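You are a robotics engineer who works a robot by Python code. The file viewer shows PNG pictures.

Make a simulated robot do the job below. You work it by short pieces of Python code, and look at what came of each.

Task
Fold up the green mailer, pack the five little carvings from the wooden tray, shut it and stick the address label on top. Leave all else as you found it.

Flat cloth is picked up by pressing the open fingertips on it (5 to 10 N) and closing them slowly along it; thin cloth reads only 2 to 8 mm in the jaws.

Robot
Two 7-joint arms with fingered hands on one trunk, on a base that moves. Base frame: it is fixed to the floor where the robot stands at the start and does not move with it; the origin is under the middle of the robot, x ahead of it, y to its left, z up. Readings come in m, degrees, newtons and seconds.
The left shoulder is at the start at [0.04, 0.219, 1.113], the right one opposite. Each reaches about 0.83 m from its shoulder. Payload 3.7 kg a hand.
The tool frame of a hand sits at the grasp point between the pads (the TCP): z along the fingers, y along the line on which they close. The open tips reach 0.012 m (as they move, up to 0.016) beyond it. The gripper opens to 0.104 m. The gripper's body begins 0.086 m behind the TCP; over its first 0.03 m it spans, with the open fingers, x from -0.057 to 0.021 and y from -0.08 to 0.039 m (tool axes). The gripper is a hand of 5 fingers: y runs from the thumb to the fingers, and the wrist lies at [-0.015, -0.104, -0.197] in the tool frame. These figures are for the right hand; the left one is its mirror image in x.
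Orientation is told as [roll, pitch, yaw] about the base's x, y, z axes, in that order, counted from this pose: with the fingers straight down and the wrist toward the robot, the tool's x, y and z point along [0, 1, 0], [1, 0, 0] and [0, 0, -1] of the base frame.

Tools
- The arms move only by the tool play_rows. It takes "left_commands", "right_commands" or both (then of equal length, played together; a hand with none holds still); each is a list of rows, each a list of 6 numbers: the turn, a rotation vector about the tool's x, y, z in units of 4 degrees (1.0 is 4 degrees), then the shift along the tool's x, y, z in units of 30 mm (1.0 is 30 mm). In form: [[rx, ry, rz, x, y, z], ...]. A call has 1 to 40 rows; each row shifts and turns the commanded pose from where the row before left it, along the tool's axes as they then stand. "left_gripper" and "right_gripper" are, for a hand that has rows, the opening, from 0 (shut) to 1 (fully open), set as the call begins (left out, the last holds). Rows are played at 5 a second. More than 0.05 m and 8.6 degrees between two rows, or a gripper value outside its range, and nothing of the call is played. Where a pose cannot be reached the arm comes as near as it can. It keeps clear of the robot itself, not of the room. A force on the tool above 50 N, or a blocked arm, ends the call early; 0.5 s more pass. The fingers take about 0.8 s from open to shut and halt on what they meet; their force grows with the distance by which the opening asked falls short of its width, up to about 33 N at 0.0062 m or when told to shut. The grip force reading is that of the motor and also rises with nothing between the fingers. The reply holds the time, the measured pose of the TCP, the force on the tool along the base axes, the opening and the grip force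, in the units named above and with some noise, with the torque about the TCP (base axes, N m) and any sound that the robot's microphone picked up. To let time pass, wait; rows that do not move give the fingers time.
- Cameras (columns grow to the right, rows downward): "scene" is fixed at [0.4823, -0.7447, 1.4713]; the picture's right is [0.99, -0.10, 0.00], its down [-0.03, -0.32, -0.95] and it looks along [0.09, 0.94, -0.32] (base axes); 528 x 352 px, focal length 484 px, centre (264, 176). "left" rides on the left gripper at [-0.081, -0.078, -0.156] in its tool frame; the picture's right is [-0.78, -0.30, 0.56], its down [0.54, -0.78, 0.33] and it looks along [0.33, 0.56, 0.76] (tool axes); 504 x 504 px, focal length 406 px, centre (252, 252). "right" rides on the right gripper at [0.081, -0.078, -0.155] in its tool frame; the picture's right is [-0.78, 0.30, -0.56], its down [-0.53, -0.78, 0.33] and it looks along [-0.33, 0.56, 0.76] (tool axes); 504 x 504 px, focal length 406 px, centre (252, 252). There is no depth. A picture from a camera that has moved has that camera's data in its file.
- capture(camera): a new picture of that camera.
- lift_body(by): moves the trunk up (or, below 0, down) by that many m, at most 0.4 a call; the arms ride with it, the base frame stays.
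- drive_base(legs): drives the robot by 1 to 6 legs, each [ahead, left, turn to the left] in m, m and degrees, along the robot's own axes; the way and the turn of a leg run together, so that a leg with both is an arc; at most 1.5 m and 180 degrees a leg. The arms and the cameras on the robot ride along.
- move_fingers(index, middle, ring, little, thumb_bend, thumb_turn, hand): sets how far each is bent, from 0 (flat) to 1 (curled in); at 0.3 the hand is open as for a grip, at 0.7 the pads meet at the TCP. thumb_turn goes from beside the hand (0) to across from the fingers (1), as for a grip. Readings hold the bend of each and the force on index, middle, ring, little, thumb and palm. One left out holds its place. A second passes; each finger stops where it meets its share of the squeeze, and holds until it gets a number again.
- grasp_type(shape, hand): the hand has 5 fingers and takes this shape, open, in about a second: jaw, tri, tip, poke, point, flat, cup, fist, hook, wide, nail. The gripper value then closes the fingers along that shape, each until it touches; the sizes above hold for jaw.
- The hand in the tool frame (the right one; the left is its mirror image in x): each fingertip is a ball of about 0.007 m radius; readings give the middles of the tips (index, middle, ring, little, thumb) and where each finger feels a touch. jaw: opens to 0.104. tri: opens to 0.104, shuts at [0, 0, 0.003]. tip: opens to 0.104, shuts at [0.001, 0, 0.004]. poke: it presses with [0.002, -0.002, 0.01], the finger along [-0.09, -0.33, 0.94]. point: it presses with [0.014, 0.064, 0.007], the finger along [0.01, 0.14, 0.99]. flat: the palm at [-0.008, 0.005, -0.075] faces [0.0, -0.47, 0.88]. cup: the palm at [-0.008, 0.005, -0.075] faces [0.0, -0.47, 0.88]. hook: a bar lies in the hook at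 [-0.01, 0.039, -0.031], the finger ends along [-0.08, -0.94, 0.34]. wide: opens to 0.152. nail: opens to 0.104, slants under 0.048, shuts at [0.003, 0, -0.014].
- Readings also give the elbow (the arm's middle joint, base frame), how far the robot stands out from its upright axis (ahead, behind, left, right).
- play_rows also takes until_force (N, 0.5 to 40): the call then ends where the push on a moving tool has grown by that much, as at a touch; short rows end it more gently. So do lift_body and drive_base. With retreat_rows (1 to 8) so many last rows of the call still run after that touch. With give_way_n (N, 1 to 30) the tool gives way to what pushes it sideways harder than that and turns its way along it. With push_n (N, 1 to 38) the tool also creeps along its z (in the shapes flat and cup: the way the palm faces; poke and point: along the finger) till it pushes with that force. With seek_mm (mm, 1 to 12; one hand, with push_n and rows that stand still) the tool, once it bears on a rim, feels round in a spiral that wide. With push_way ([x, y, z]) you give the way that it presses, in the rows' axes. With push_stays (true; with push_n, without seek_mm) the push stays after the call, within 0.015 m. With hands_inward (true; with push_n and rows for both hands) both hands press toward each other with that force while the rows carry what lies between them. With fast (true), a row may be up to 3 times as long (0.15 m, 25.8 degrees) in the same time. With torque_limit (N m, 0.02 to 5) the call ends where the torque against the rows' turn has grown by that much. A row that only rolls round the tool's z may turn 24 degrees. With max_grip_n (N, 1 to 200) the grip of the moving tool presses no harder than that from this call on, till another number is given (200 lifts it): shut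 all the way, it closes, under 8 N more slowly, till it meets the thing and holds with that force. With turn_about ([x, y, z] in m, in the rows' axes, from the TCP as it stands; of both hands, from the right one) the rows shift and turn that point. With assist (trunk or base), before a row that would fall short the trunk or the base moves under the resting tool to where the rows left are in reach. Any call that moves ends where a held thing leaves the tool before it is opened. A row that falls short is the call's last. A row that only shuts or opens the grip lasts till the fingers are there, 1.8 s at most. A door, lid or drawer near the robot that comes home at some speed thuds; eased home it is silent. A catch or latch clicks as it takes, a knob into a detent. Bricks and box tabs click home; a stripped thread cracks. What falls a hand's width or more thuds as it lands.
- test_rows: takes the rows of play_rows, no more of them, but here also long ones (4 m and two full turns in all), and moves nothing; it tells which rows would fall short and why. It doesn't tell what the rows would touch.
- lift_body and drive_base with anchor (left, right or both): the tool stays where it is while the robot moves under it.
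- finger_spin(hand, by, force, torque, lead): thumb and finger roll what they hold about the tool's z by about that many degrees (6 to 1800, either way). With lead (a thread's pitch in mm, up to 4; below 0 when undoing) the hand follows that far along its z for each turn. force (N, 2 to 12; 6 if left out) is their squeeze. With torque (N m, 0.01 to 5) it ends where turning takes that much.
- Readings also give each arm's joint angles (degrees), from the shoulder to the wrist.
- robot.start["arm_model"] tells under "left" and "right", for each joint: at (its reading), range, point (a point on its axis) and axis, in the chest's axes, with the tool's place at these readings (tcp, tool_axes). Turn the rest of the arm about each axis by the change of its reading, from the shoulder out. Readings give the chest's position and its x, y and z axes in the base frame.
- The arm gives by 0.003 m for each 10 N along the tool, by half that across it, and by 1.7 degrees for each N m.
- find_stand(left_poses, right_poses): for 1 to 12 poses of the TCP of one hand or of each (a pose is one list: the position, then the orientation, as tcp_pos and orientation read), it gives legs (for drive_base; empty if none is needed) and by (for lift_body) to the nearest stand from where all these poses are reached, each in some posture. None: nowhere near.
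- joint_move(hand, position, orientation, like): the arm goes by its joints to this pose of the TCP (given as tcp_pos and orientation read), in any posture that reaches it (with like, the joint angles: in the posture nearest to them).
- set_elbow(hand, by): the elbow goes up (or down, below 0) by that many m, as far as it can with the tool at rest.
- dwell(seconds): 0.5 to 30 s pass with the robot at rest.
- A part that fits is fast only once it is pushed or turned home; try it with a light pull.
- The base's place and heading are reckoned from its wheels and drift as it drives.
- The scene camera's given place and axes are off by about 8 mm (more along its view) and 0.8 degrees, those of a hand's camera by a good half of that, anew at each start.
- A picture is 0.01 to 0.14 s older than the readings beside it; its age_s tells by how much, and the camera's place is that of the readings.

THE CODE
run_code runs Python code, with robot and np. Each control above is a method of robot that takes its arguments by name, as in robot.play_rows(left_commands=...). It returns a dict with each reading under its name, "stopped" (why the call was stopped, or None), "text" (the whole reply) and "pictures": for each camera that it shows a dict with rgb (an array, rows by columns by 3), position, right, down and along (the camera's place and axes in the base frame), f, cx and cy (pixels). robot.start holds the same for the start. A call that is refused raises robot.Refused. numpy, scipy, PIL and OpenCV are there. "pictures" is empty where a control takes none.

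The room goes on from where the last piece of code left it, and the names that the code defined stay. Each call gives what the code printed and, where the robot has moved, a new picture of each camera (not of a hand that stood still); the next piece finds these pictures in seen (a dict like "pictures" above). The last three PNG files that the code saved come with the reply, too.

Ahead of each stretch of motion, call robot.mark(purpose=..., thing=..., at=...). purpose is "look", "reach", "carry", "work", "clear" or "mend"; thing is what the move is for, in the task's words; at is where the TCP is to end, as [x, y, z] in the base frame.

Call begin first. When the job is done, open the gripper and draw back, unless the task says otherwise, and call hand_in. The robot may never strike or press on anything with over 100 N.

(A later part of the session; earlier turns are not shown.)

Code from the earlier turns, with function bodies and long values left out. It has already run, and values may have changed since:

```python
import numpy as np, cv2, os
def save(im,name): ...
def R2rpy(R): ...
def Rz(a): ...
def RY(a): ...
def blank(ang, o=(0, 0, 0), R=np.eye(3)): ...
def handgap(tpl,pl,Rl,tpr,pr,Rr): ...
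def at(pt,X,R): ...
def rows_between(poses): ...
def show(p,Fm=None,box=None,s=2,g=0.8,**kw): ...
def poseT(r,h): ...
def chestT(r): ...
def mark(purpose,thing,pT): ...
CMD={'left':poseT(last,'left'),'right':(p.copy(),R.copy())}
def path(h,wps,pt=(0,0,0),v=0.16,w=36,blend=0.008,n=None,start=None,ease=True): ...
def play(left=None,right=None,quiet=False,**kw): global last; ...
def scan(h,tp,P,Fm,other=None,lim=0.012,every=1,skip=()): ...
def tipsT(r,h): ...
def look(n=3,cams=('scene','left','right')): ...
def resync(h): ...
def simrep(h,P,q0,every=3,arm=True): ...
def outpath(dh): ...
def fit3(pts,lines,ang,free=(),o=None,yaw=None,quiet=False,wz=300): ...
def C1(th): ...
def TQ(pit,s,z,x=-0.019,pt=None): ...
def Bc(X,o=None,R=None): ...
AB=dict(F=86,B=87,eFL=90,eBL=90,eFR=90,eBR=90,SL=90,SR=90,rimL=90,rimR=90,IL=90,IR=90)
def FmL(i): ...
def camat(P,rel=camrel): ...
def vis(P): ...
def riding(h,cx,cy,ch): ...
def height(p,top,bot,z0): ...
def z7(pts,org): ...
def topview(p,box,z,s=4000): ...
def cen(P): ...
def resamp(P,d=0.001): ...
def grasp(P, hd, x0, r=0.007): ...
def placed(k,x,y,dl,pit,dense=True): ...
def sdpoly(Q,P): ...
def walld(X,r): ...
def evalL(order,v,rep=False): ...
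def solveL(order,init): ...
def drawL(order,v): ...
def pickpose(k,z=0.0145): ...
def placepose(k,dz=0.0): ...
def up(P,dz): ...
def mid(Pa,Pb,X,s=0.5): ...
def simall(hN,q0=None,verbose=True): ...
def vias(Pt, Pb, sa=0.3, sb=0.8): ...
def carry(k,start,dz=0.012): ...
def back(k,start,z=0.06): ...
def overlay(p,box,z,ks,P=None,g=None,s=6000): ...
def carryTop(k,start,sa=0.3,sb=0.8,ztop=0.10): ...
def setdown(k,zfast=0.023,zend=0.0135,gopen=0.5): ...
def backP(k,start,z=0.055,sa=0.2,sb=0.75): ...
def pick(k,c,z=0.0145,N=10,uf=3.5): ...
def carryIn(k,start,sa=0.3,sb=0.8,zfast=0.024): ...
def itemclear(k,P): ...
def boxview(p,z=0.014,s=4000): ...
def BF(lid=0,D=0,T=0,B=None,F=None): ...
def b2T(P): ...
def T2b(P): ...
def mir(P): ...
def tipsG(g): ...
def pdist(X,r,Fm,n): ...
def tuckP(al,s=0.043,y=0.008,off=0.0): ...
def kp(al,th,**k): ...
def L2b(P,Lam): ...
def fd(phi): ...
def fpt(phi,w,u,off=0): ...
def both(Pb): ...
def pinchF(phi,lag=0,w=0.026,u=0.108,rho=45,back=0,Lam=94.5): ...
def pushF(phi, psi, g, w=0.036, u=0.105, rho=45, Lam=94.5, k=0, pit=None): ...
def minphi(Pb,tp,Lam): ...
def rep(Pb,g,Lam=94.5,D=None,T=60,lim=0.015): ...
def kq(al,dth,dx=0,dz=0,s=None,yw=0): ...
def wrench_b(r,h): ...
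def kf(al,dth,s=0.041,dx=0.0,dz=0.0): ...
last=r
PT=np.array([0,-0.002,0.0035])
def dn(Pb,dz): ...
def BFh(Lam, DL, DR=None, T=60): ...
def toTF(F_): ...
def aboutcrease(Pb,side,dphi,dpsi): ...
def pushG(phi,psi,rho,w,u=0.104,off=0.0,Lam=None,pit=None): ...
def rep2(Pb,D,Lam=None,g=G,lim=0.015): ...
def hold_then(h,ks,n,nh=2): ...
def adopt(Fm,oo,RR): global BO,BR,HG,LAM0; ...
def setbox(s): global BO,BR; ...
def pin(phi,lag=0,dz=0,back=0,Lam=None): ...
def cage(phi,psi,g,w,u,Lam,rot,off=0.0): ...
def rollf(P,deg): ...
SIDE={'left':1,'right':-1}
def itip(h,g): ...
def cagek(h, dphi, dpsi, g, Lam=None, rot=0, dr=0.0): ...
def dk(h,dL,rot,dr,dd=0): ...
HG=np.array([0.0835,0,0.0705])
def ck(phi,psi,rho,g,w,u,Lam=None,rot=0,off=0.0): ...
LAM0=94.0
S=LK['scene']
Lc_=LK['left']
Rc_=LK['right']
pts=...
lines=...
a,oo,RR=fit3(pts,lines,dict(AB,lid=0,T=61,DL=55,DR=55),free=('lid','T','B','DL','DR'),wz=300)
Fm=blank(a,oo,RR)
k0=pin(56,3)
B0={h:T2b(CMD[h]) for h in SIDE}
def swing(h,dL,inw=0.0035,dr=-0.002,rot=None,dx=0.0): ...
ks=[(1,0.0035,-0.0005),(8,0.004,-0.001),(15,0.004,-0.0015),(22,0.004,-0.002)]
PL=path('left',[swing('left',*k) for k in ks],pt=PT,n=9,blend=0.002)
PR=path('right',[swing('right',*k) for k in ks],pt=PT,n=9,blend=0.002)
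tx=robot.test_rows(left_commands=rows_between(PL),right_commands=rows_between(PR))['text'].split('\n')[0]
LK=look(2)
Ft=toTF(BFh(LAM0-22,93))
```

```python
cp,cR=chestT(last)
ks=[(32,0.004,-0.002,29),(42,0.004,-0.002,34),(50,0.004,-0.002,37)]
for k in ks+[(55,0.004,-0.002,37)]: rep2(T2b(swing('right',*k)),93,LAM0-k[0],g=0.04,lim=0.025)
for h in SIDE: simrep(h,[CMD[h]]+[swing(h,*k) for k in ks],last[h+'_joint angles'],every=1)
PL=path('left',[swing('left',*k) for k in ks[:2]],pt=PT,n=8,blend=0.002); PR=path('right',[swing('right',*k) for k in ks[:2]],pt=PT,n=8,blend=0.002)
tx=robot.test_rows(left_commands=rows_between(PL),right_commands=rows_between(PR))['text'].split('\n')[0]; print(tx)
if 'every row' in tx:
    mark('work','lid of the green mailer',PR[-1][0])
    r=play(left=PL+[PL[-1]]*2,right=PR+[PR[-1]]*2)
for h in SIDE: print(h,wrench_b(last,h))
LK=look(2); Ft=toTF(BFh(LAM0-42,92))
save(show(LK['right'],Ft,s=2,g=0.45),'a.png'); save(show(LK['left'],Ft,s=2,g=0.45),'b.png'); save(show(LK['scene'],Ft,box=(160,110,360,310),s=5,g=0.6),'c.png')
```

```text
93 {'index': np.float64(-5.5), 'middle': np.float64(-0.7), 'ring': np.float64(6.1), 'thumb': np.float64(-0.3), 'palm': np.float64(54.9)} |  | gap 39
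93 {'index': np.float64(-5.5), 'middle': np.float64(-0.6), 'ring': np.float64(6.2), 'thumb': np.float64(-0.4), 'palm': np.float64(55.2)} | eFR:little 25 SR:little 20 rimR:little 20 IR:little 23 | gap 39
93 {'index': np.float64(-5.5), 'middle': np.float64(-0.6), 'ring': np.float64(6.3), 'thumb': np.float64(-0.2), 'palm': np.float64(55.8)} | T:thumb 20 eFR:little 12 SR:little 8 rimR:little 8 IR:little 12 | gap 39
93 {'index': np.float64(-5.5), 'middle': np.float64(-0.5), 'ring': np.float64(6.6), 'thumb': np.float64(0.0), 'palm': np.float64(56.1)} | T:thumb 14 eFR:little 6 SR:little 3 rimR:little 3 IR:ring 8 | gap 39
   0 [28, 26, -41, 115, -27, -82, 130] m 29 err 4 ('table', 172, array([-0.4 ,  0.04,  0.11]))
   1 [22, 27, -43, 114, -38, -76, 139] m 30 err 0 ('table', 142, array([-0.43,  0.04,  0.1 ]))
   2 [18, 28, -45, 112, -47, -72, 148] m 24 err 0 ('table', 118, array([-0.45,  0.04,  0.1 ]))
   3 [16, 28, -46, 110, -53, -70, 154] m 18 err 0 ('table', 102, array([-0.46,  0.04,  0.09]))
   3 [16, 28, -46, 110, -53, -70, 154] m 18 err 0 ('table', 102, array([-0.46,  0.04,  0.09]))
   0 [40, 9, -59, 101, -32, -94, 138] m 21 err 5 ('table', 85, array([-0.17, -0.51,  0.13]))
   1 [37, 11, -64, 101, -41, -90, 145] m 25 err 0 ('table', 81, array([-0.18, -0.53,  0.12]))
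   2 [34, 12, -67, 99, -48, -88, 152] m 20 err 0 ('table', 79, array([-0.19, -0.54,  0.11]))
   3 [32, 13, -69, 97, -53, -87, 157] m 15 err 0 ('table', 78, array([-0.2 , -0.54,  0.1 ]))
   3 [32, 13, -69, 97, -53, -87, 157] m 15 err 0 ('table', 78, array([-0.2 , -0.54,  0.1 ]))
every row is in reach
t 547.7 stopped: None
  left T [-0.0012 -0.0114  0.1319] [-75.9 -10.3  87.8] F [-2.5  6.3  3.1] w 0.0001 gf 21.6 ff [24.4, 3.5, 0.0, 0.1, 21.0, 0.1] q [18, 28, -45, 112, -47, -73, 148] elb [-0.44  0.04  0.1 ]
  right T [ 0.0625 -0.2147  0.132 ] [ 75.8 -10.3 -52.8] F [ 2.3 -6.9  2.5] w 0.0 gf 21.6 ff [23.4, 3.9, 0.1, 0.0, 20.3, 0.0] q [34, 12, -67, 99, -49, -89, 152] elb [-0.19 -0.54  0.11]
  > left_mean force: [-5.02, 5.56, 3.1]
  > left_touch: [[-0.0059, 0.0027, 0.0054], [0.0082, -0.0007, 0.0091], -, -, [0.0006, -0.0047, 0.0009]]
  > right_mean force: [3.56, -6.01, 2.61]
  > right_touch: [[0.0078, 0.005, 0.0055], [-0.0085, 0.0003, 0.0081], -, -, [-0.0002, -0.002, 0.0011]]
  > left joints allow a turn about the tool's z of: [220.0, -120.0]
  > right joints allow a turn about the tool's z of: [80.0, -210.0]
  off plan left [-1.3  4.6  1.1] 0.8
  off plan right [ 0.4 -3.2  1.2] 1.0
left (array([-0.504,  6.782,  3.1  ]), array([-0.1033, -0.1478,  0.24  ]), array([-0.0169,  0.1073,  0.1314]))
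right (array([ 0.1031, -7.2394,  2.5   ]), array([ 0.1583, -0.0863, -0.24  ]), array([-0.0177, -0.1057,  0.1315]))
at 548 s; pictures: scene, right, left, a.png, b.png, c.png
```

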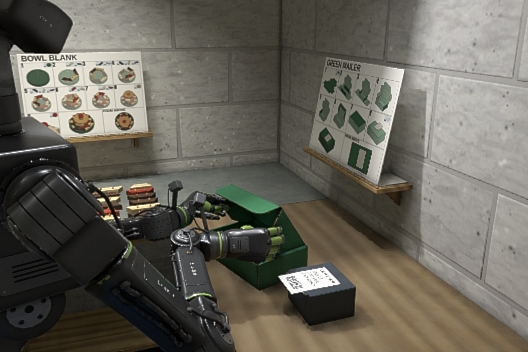

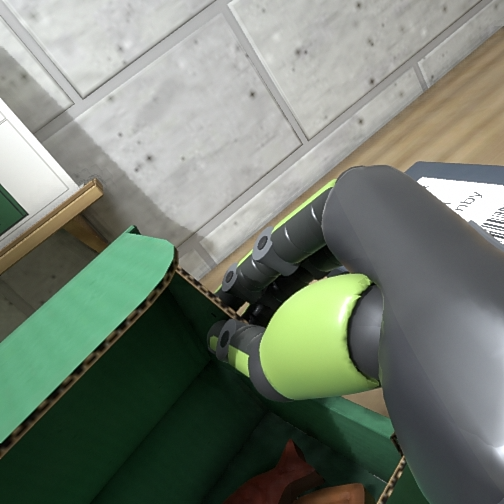

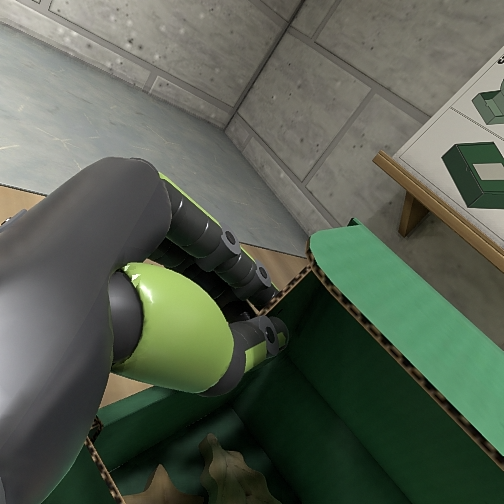

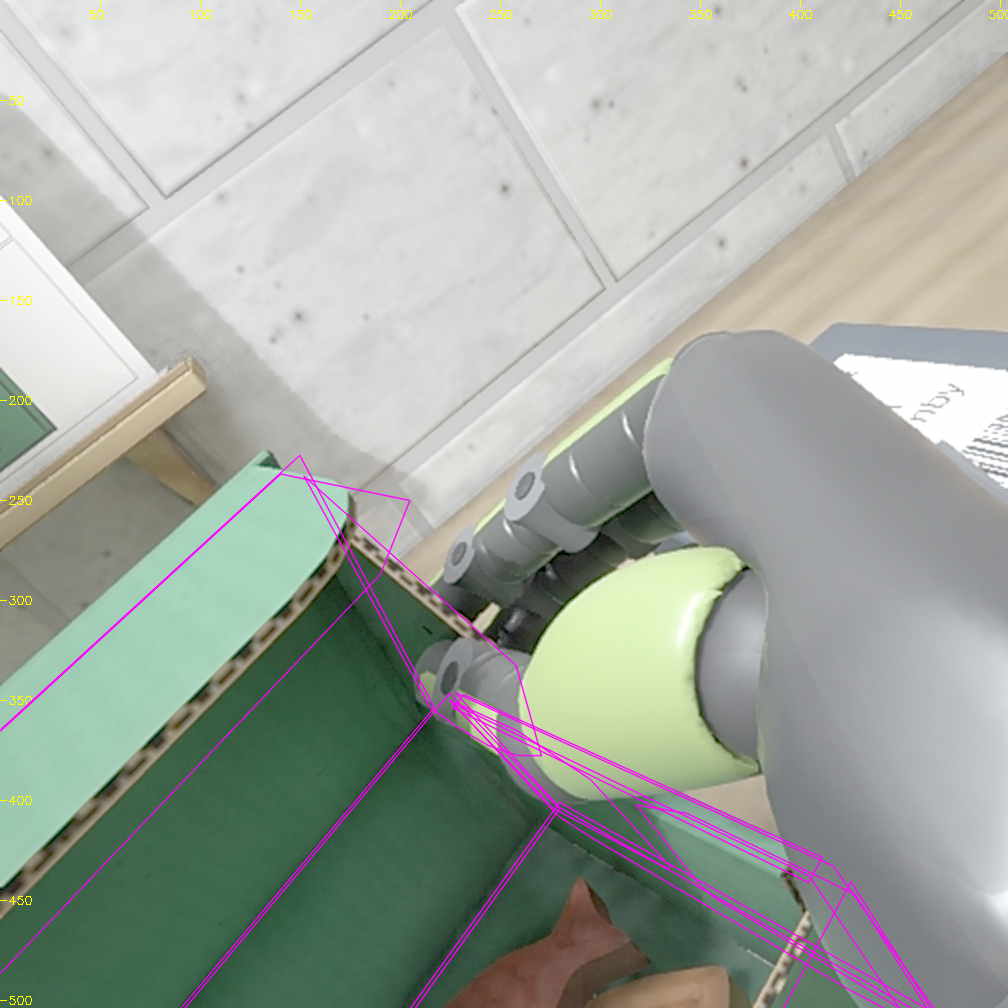

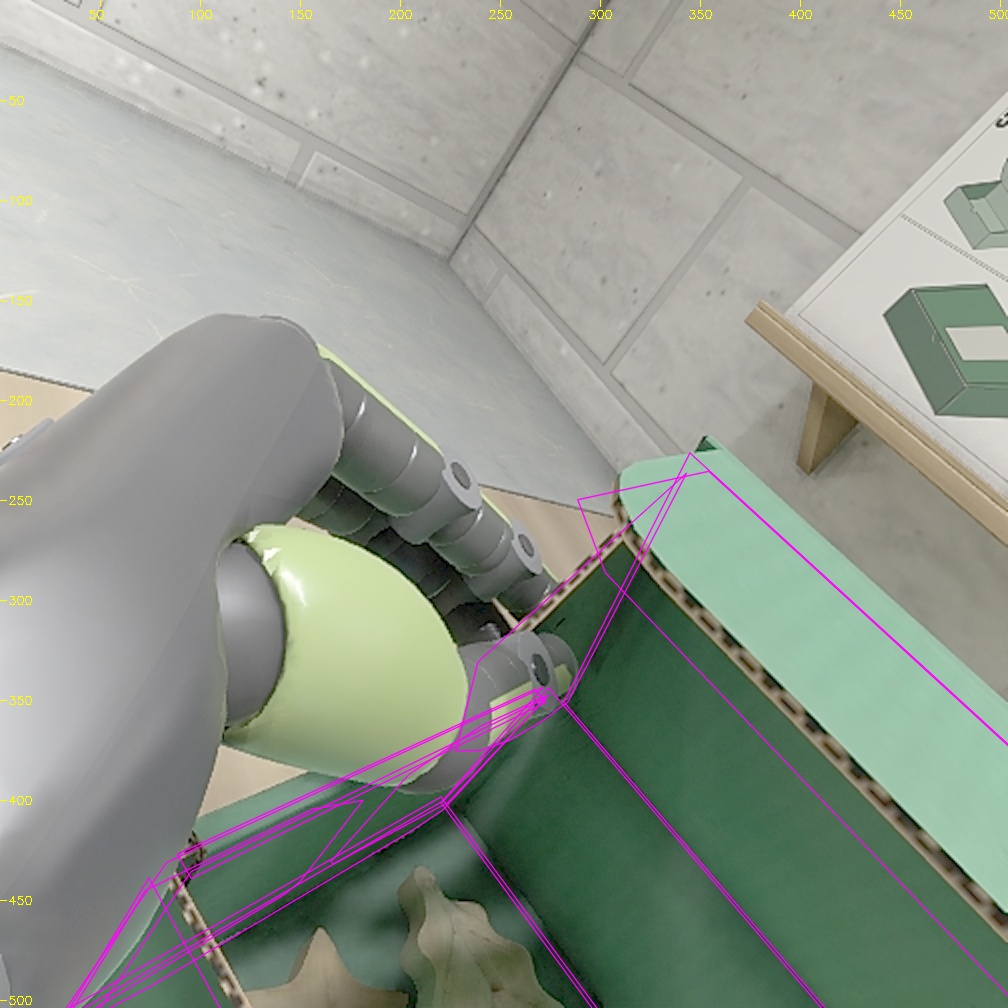

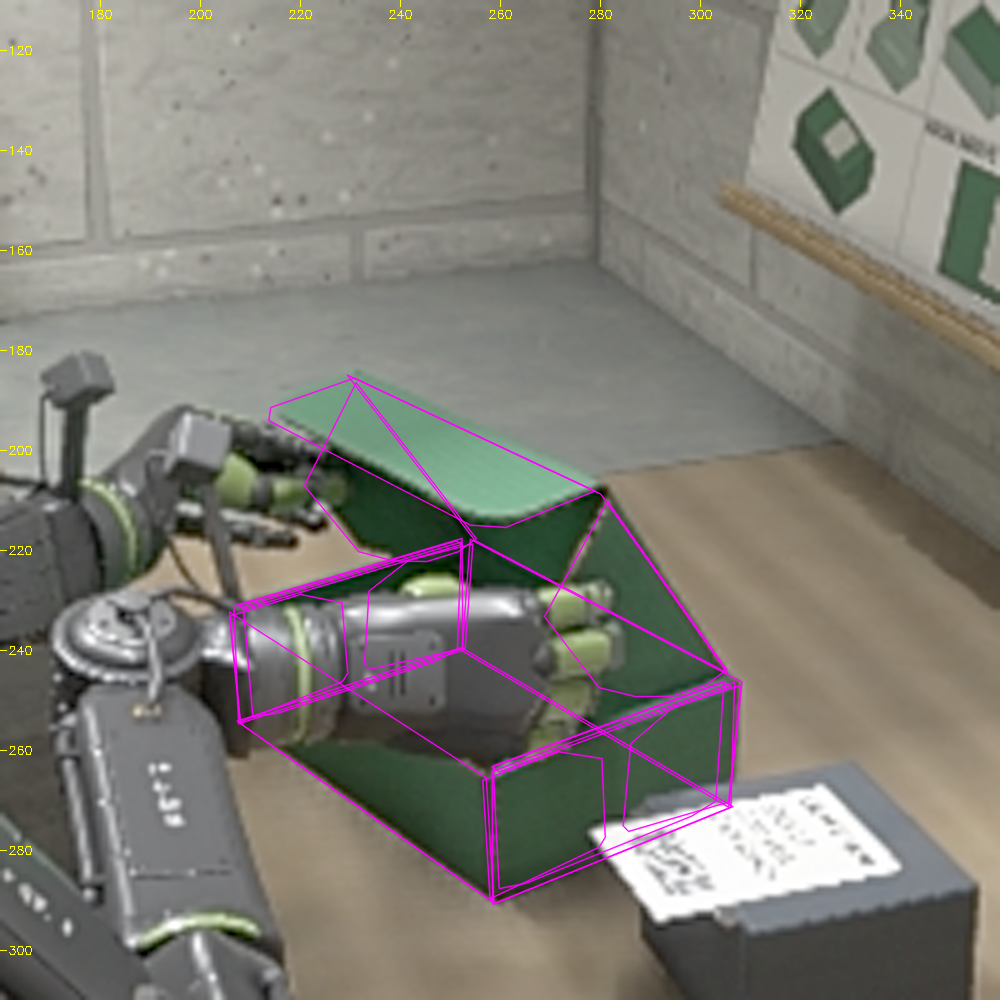

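```python
kE=(53,0.003,-0.002,33); rep2(T2b(swing('right',*kE)),91,LAM0-50,g=0.04,lim=0.025)
PL=path('left',[swing('left',*kE)],pt=PT,n=5); PR=path('right',[swing('right',*kE)],pt=PT,n=5)
mark('work','lid of the green mailer',PR[-1][0])
r=play(left=PL,right=PR)
for h in SIDE: print(h,wrench_b(last,h))
def outk(h,dx,dy,dz,dpsi=0,drot=0):
    p,R=T2b(CMD[h]); s=SIDE[h]; return b2T((p+[dx,s*dy,dz],Rz(-s*dpsi)@RY(drot)@R))
W1={h:outk(h,0,0.005,0.003) for h in SIDE}; W2={h:outk(h,-0.035,0.012,0.012,3,3) for h in SIDE}; W3={h:outk(h,-0.06,0.055,0.04,16,10) for h in SIDE}
PP={h:[CMD[h],W1[h],W1[h]]+path(h,[W2[h],W3[h]],start=W1[h],n=7)[1:] for h in SIDE}
for L_ in (46,62):
    print(L_); Ft=toTF(BFh(L_,89)); scan('right',tipsG(0.3),PP['right'],Ft,lim=0.008)
mark('clear','dust flaps of the green mailer',PP['right'][-1][0])
r=play(left=PP['left'],right=PP['right'],left_gripper=0.3,right_gripper=0.3)
LK=look(2); Ft=toTF(BFh(58,89))
save(show(LK['right'],Ft,s=2,g=0.45),'a.png'); save(show(LK['left'],Ft,s=2,g=0.45),'b.png'); save(show(LK['scene'],Ft,box=(160,110,360,310),s=5,g=0.6),'c.png')
```

```text
91 {'index': np.float64(-5.6), 'middle': np.float64(-1.1), 'ring': np.float64(7.5), 'thumb': np.float64(1.0), 'palm': np.float64(55.2)} | T:thumb 21 eFR:little 10 SR:little 6 rimR:little 6 IR:little 11 | gap 41
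t 549.2 stopped: None
  left T [-0.0115 -0.0131  0.1142] [-75.2  -9.7  87.9] F [-3.   6.2  2.3] w 0.0001 gf 22.5 ff [24.5, 3.1, 0.1, 0.1, 20.8, 0.0] q [16, 28, -46, 112, -49, -73, 150] elb [-0.46  0.04  0.09]
  right T [ 0.0537 -0.2165  0.1135] [ 75.7 -10.3 -52.7] F [ 0.9 -6.9  4.6] w 0.0 gf 22.3 ff [23.2, 3.1, 0.0, 0.1, 19.2, 0.0] q [32, 13, -67, 99, -50, -88, 154] elb [-0.2  -0.54  0.1 ]
  > left_touch: [[-0.006, 0.0027, 0.0064], [0.0088, -0.003, 0.0071], -, -, [0.0017, -0.0044, 0.0002]]
  > right_touch: [[0.0066, 0.0048, 0.0055], [-0.0091, 0.0012, 0.0054], -, -, [-0.0022, -0.0031, 0.0007]]
  > left joints allow a turn about the tool's z of: [340.0, -120.0]
  > right joints allow a turn about the tool's z of: [70.0, -210.0]
  off plan left [-2.3  4.7  2.4] 1.2
  off plan right [ 0.2 -1.2  1.7] 1.4
left (array([-0.9494,  6.8227,  2.3   ]), array([-0.1592, -0.219 ,  0.22  ]), array([-0.0272,  0.1087,  0.1137]))
right (array([-1.2127, -6.8949,  4.6   ]), array([ 0.185 , -0.1381, -0.24  ]), array([-0.0266, -0.1047,  0.113 ]))
46
   row 0 DR:index 6 
62
   row 0 DR:index 5 
t 551.5 stopped: None
  left T [-0.0828  0.0175  0.1512] [-65.4  -6.1  69.3] F [-0.4  0.5  0. ] w 0.0325 gf 0.1 ff [0.0, 0.0, 0.0, 0.1, 0.1, 0.0] q [10, 58, -36, 134, -18, -62, 144] elb [-0.54  0.14  0.19]
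  right T [ 0.0135 -0.2845  0.1511] [ 65.2  -6.9 -34.3] F [-0.5 -0.6  0.7] w 0.0309 gf 0.1 ff [0.1, 0.0, 0.0, 0.0, 0.0, 0.1] q [30, 35, -62, 129, -26, -82, 140] elb [-0.19 -0.66  0.14]
  > left joints allow a turn about the tool's z of: [80.0, -100.0]
  > right joints allow a turn about the tool's z of: [80.0, -200.0]
  off plan left [ 0.2  1.1 -0.6] 0.3
  off plan right [ 0.5  1.3 -0.7] 0.5
at 551 s; pictures: scene, right, left, a.png, b.png, c.png
```

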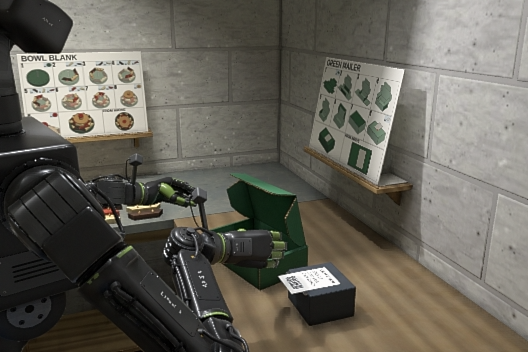

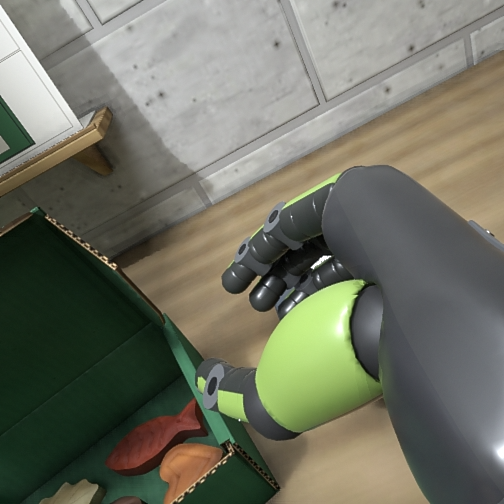

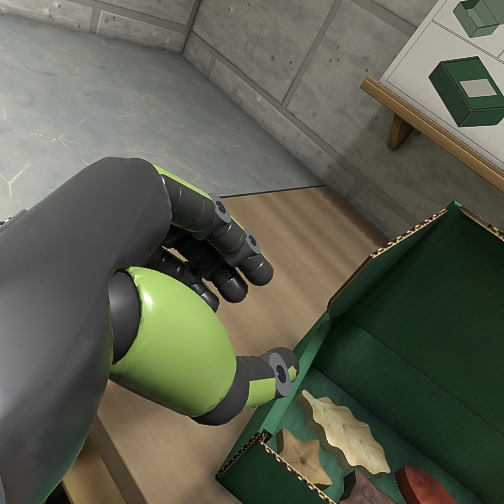

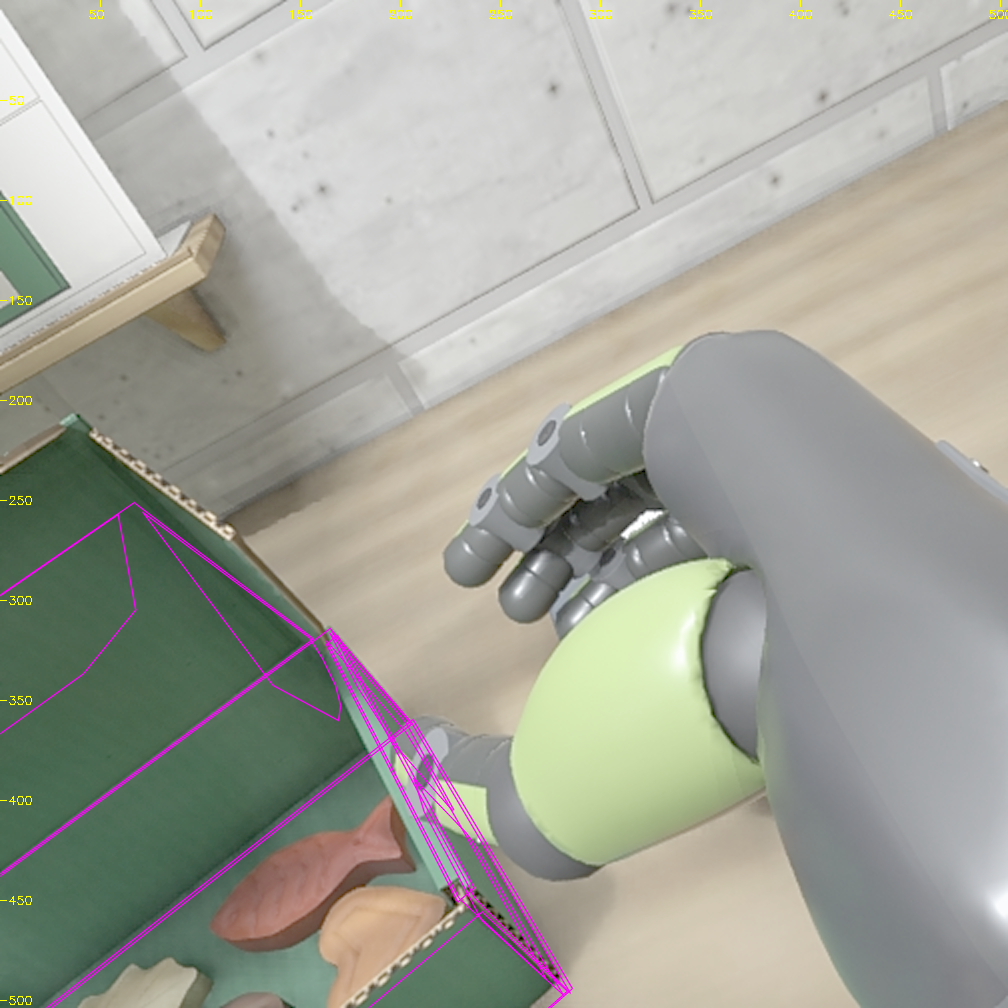

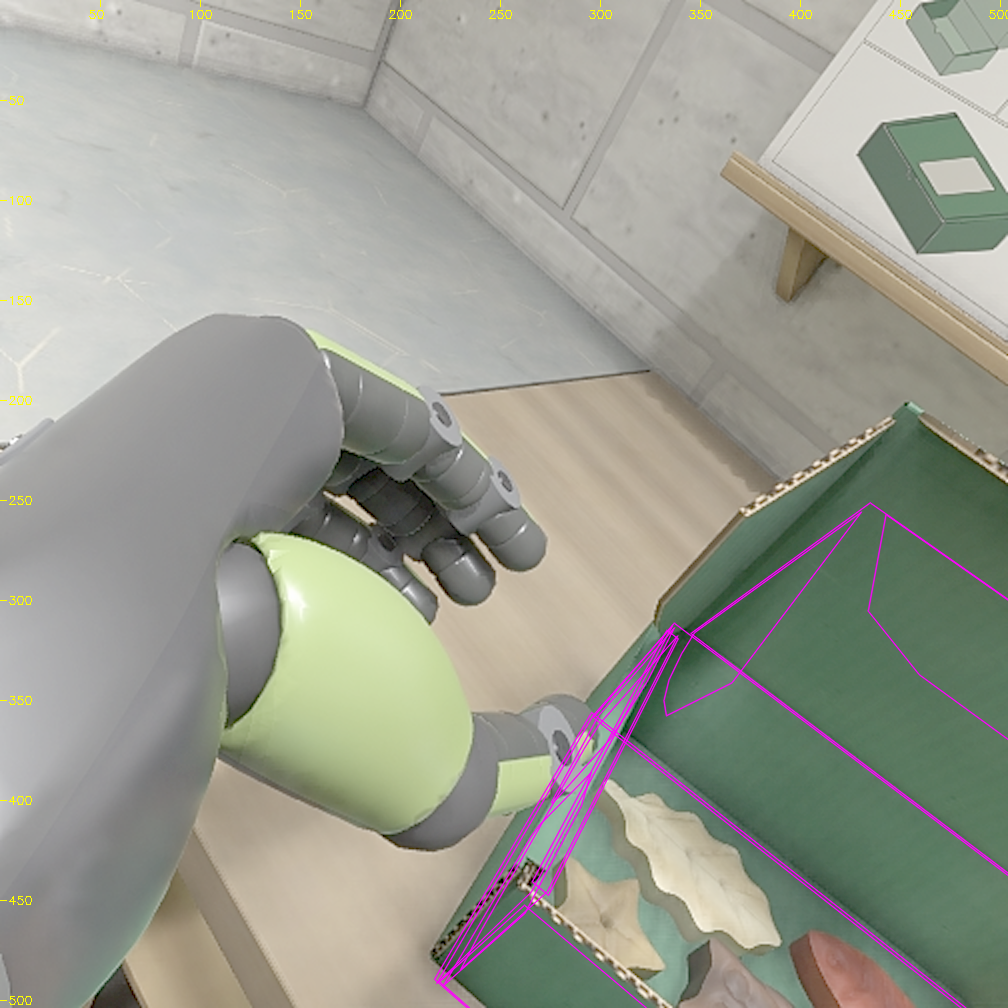

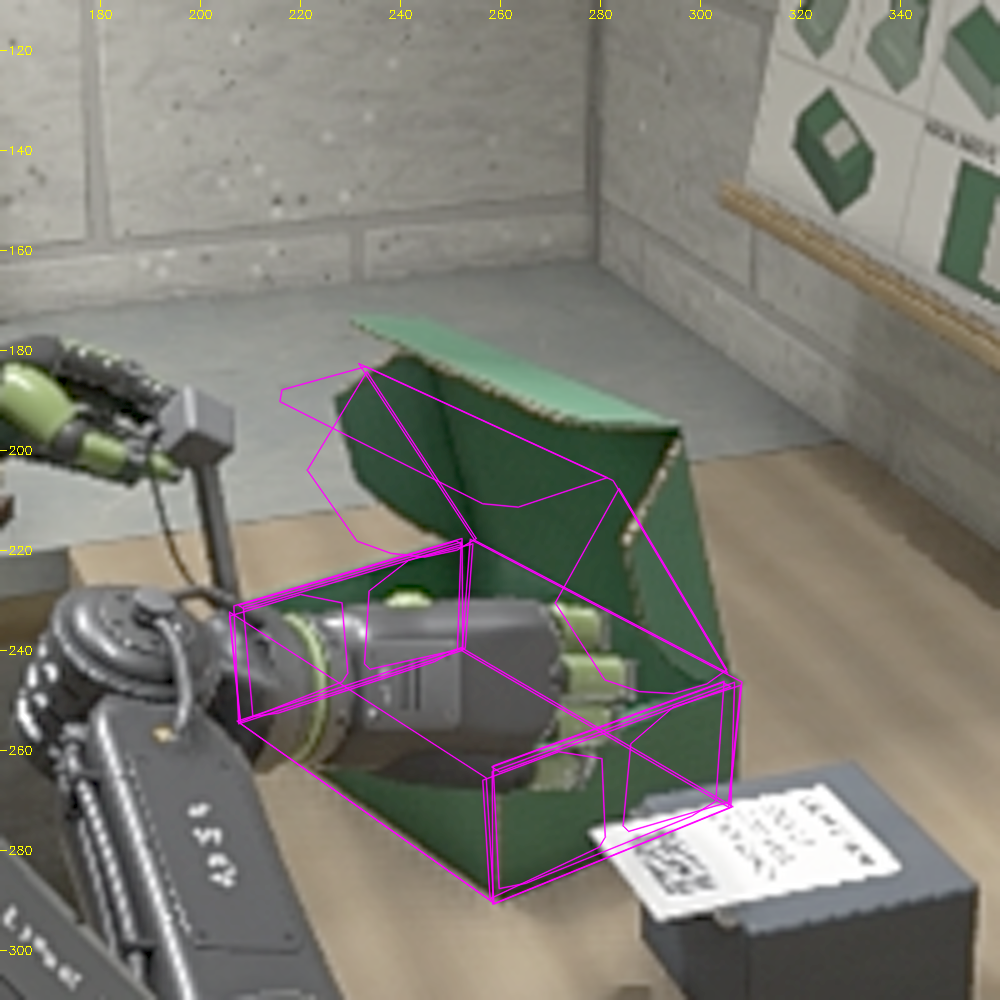

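```python
S=LK['scene']; Lc_=LK['left']; Rc_=LK['right']
save(show(Rc_,None,box=(20,190,300,504),s=4,g=0.5),'a.png'); save(show(Lc_,None,box=(200,190,480,504),s=4,g=0.5),'b.png')
pts=[(Rc_,'DR',(0.283,-0.1075),(45,215)),(Rc_,'DR',(0.263,-0.166),(117,267.5)),(Rc_,'DR',(0.205,-0.166),(161,315)),(Lc_,'DL',(0.283,0.1075),(446,210)),(Lc_,'DL',(0.263,0.166),(371,257)),(Lc_,'DL',(0.205,0.166),(329,303)),
     (Lc_,'F',(-0.144,0.1155),(217,478)),(Rc_,'F',(-0.144,-0.1155),(280,490)),
     (S,'lid',(0.29,-0.1075),(295.5,195.5)),(S,'DR',(0.263,-0.166),(285,218.5)),(S,'DL',(0.263,0.166),(227,189.5)),(S,'F',(-0.076,-0.1155),(259,290.5))]
lines=[(Rc_,'base',(0.075,-0.1,0.001),(0.075,0.1,0.001),[(25,500),(180,378)]),(Lc_,'base',(0.075,-0.1,0.001),(0.075,0.1,0.001),[(312,366),(480,498)])]
pts=[p for p in pts if not (p[1]=='F' and p[0] is not S)]+[(Lc_,'F',(-0.076,0.1155),(217,478)),(Rc_,'F',(-0.076,-0.1155),(280,490)),(Lc_,'F',(-0.144,0.1155),(260,436)),(Rc_,'F',(-0.144,-0.1155),(235,449))]
a,oo,RR=fit3(pts,lines,dict(AB,lid=18,T=61,DL=58,DR=58),free=('lid','B','DL','DR'),wz=300)
Fm=blank(a,oo,RR); save(show(S,Fm,box=(160,110,360,310),s=5,g=0.6),'c.png')
```

```text
fit o [ 0.0532 -0.1042 -0.0005] yaw,pitch,roll [17.2  0.2 -0.4] {'lid': 14.9, 'B': 89.3, 'DL': 68.8, 'DR': 72.5} res [ 3.   1.8 -1.7 -0.3  1.5  0.  -2.3  1.3  0.9 -1.5 -0.1  0.8  1.1 -0.2  0.8 -1.   0.4 -0.5  0.7 -1.5  4.1  1.8 -4.   1.7  2.2  3.7 -3.3  3.1 -1.6 -1.6 -1.3
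 -0.9]
at 551 s; pictures: a.png, b.png, c.png
```

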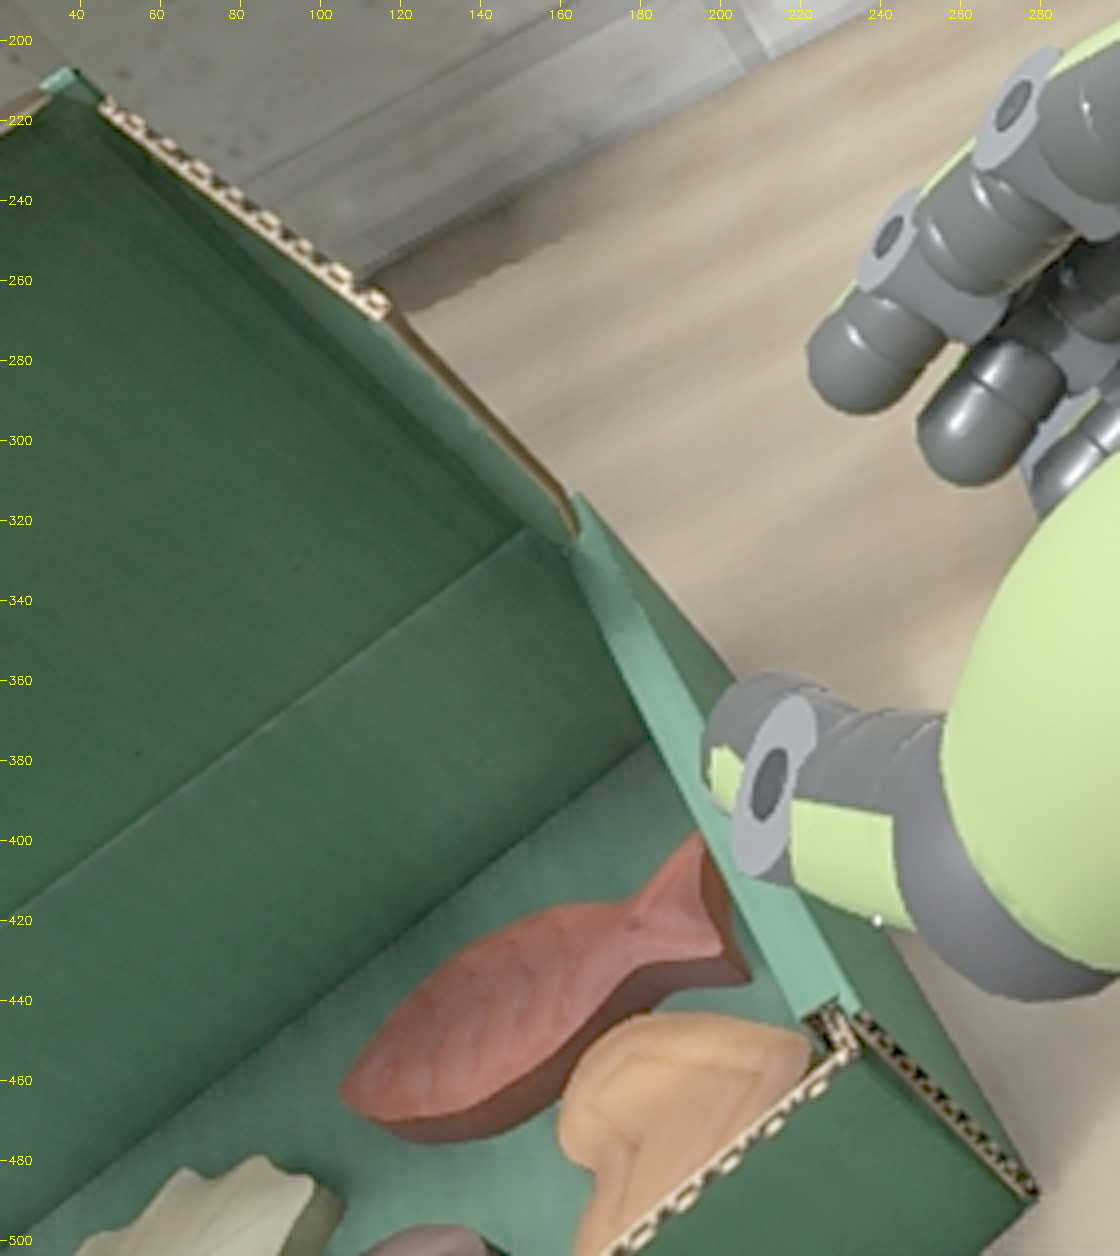

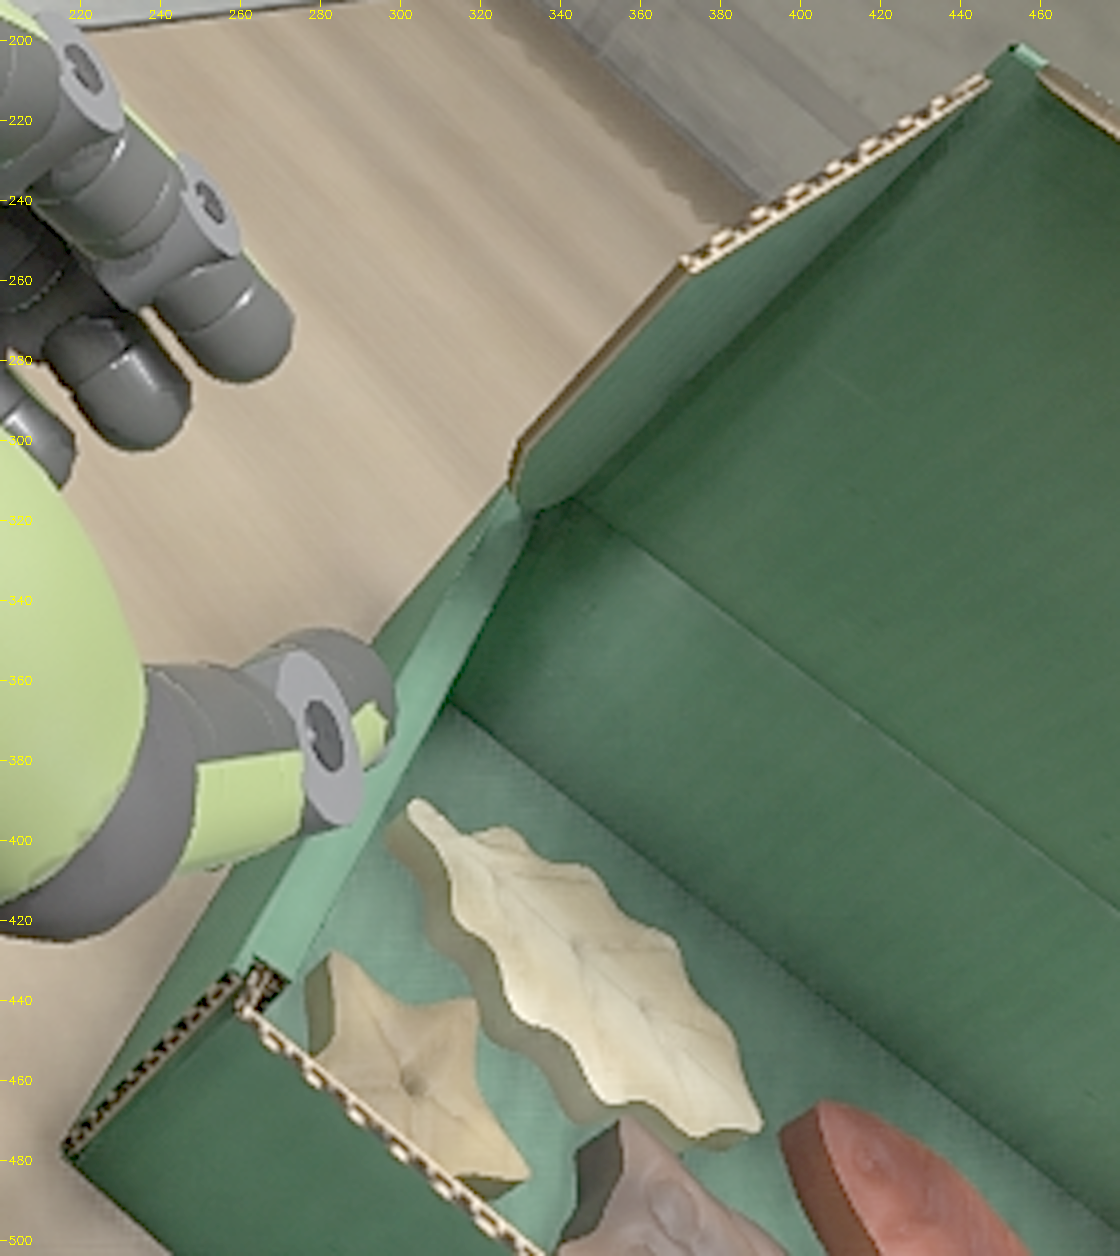

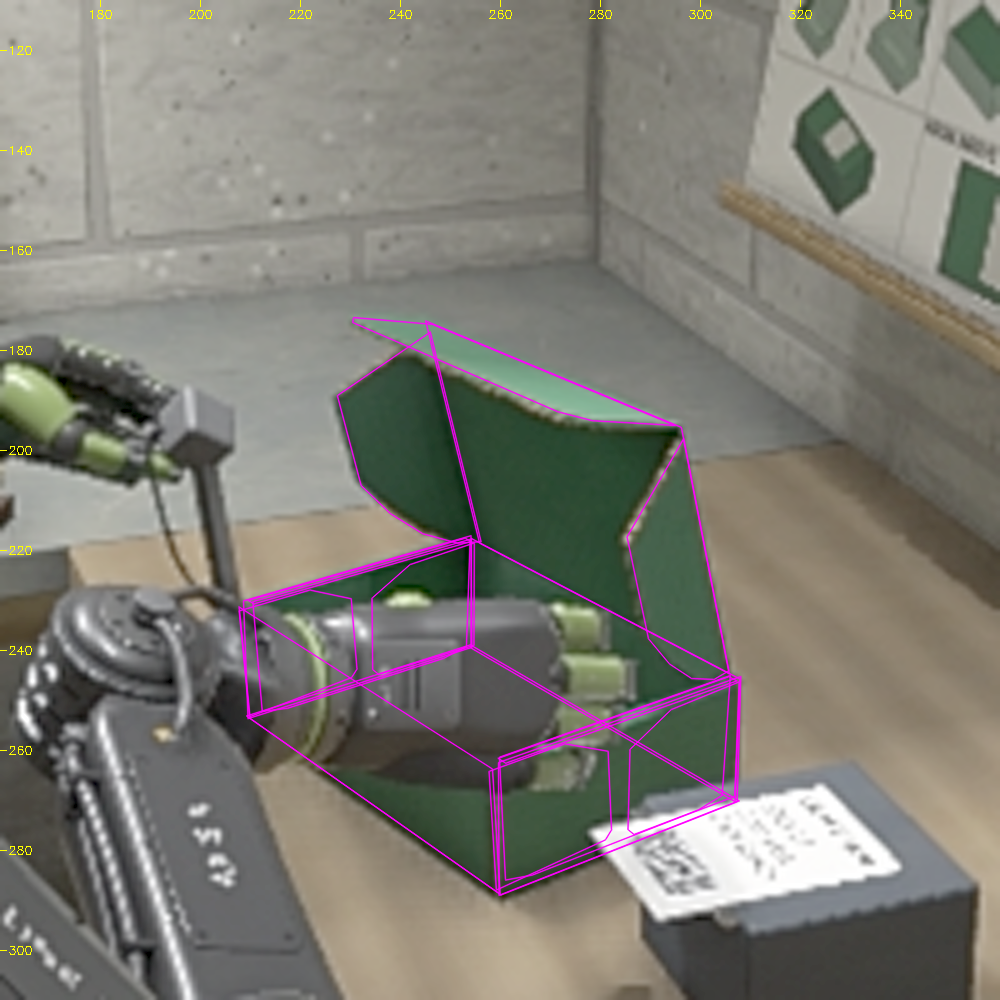

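```python
pts=[(Rc_,'DR',(0.283,-0.1075),(45.5,215.5)),(Rc_,'DR',(0.263,-0.166),(117,267.5)),(Rc_,'DR',(0.205,-0.166),(161,315)),(Lc_,'DL',(0.283,0.1075),(446,210)),(Lc_,'DL',(0.263,0.166),(371.5,257)),(Lc_,'DL',(0.205,0.166),(330,301)),
     (Rc_,'lid',(0.145,-0.1075,0.001),(151.5,322.5)),(Lc_,'lid',(0.145,0.1075,0.001),(342,314.5)),
     (S,'lid',(0.29,-0.1075),(295.5,195.5)),(S,'DR',(0.263,-0.166),(285,218.5)),(S,'DL',(0.263,0.166),(227,189.5)),(S,'F',(-0.076,-0.1155),(259,290.5))]
lines=[(Rc_,'base',(0.075,-0.1,0.001),(0.075,0.1,0.001),[(25,498),(180,377)]),(Lc_,'base',(0.075,-0.1,0.001),(0.075,0.1,0.001),[(312,366),(478,496)]),
       (Rc_,'lid',(0.145,-0.1,0.001),(0.145,0.1,0.001),[(22,419)]),(Lc_,'lid',(0.145,-0.1,0.001),(0.145,0.1,0.001),[(478,417)]),
       (Rc_,'base',(0.05,-0.1095,0.0715),(-0.05,-0.1095,0.0715),[(183,374),(220,444)]),(Lc_,'base',(0.05,0.1095,0.0715),(-0.05,0.1095,0.0715),[(312,364),(273,435)])]
a,oo,RR=fit3(pts,lines,dict(AB,lid=18,T=61,DL=70,DR=70),free=('lid','B','DL','DR'),wz=300)
Fm=blank(a,oo,RR); adopt(Fm,oo,RR); AB['B']=float(a['B'])
resync('left'); resync('right'); RHO=45; WP=0.044; UP=0.105
Ft=toTF(BFh(LAM0,a['DL'],a['DR'],61)); g=0.3
KT={'left':b2T(mir(pin(a['DL'],-(a['DL']-65)))),'right':b2T(pin(a['DR'],-(a['DR']-65)))}
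KB={h:(KT[h][0]-0.04*KT[h][1][:,2],KT[h][1]) for h in SIDE}
PP={h:path(h,[KB[h],KT[h]],n=9,blend=0.008) for h in SIDE}
for h in SIDE: print(h,T2b(KT[h])[0],R2rpy(T2b(KT[h])[1])); scan(h,tipsG(g)*([-1,1,1] if h=='left' else 1),PP[h],Ft,lim=0.011)
print(handgap(tipsG(g)*[-1,1,1],*KT['left'],tipsG(g),*KT['right']))
cp,cR=chestT(last)
for h in SIDE: simrep(h,PP[h],last[h+'_joint angles'],every=5)
print(robot.test_rows(left_commands=rows_between(PP['left']),right_commands=rows_between(PP['right']))['text'].split('\n')[0])
```

```text
fit o [ 0.0496 -0.1039 -0.0038] yaw,pitch,roll [17.8 -4.   0. ] {'lid': 17.2, 'B': 83.4, 'DL': 68.6, 'DR': 72.0} res [ 0.9  1.4 -1.1 -0.2  1.2  0.2 -0.3 -0.1  0.9 -1.6 -1.6  2.3  1.2 -1.4 -0.  -1.3  0.3 -0.4  0.4 -1.  -1.  -1.  -0.1  2.3  0.4 -0.4 -0.4 -0.2  0.3 -0.9 -0.9
 -1.5  0.7  1.4]
HG [ 0.0789 -0.      0.07  ] Lam 75.3
left [0.0107 0.1264 0.1632] [-58.3395  -6.1406  65.7187]
right [ 0.0098 -0.1239  0.163 ] [ 58.3395  -6.1406 -65.7187]
   row 8 DR:thumb 11 
   row 9 DR:thumb 11 
(89, 'wrist', 'wrist')
   0 [10, 58, -36, 134, -18, -62, 144] m 10 err 2 ('parts', 150, array([-0.54,  0.15,  0.19]))
   5 [29, 40, -41, 126, -12, -85, 129] m 18 err 0 ('parts', 153, array([-0.43,  0.11,  0.15]))
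   9 [34, 33, -43, 115, -15, -84, 129] m 29 err 0 ('parts', 168, array([-0.4 ,  0.08,  0.15]))
   0 [30, 35, -62, 129, -26, -82, 140] m 15 err 1 ('table', 105, array([-0.19, -0.66,  0.14]))
   5 [41, 18, -59, 116, -23, -99, 131] m 16 err 0 ('table', 92, array([-0.15, -0.56,  0.14]))
   9 [44, 13, -59, 103, -23, -95, 133] m 20 err 0 ('table', 96, array([-0.15, -0.53,  0.15]))
every row is in reach
at 551 s; pictures: scene
```

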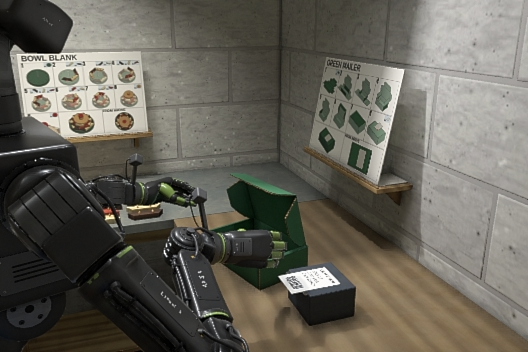

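```python
mark('mend','dust flaps of the green mailer',KT['right'][0])
r=play(left=PP['left'],right=PP['right'])
LK=look(2)
save(show(LK['right'],Ft,s=2,g=0.5),'a.png'); save(show(LK['left'],Ft,s=2,g=0.5),'b.png')
```

```text
t 553.7 stopped: None
  left T [0.0206 0.0193 0.1633] [-58.1  -6.3  83.6] F [-0.6 -0.4  0.7] w 0.0325 gf 0.0 ff [0.0, 0.1, 0.0, 0.0, 0.1, 0.1] q [34, 34, -44, 116, -15, -85, 129] elb [-0.39  0.09  0.15]
  right T [ 0.0952 -0.2183  0.1622] [ 58.2  -5.9 -47.9] F [-0.1 -0.1 -0.3] w 0.0309 gf 0.1 ff [0.1, 0.0, 0.1, 0.1, 0.0, 0.0] q [44, 13, -59, 104, -22, -95, 133] elb [-0.15 -0.53  0.14]
  > left joints allow a turn about the tool's z of: [100.0, -80.0]
  > right joints allow a turn about the tool's z of: [90.0, -360.0]
  off plan left [-0.5 -0.4 -0.4] 0.3
  off plan right [-1.6  0.6 -1.2] 0.3
at 554 s; pictures: scene, right, left, a.png, b.png
```

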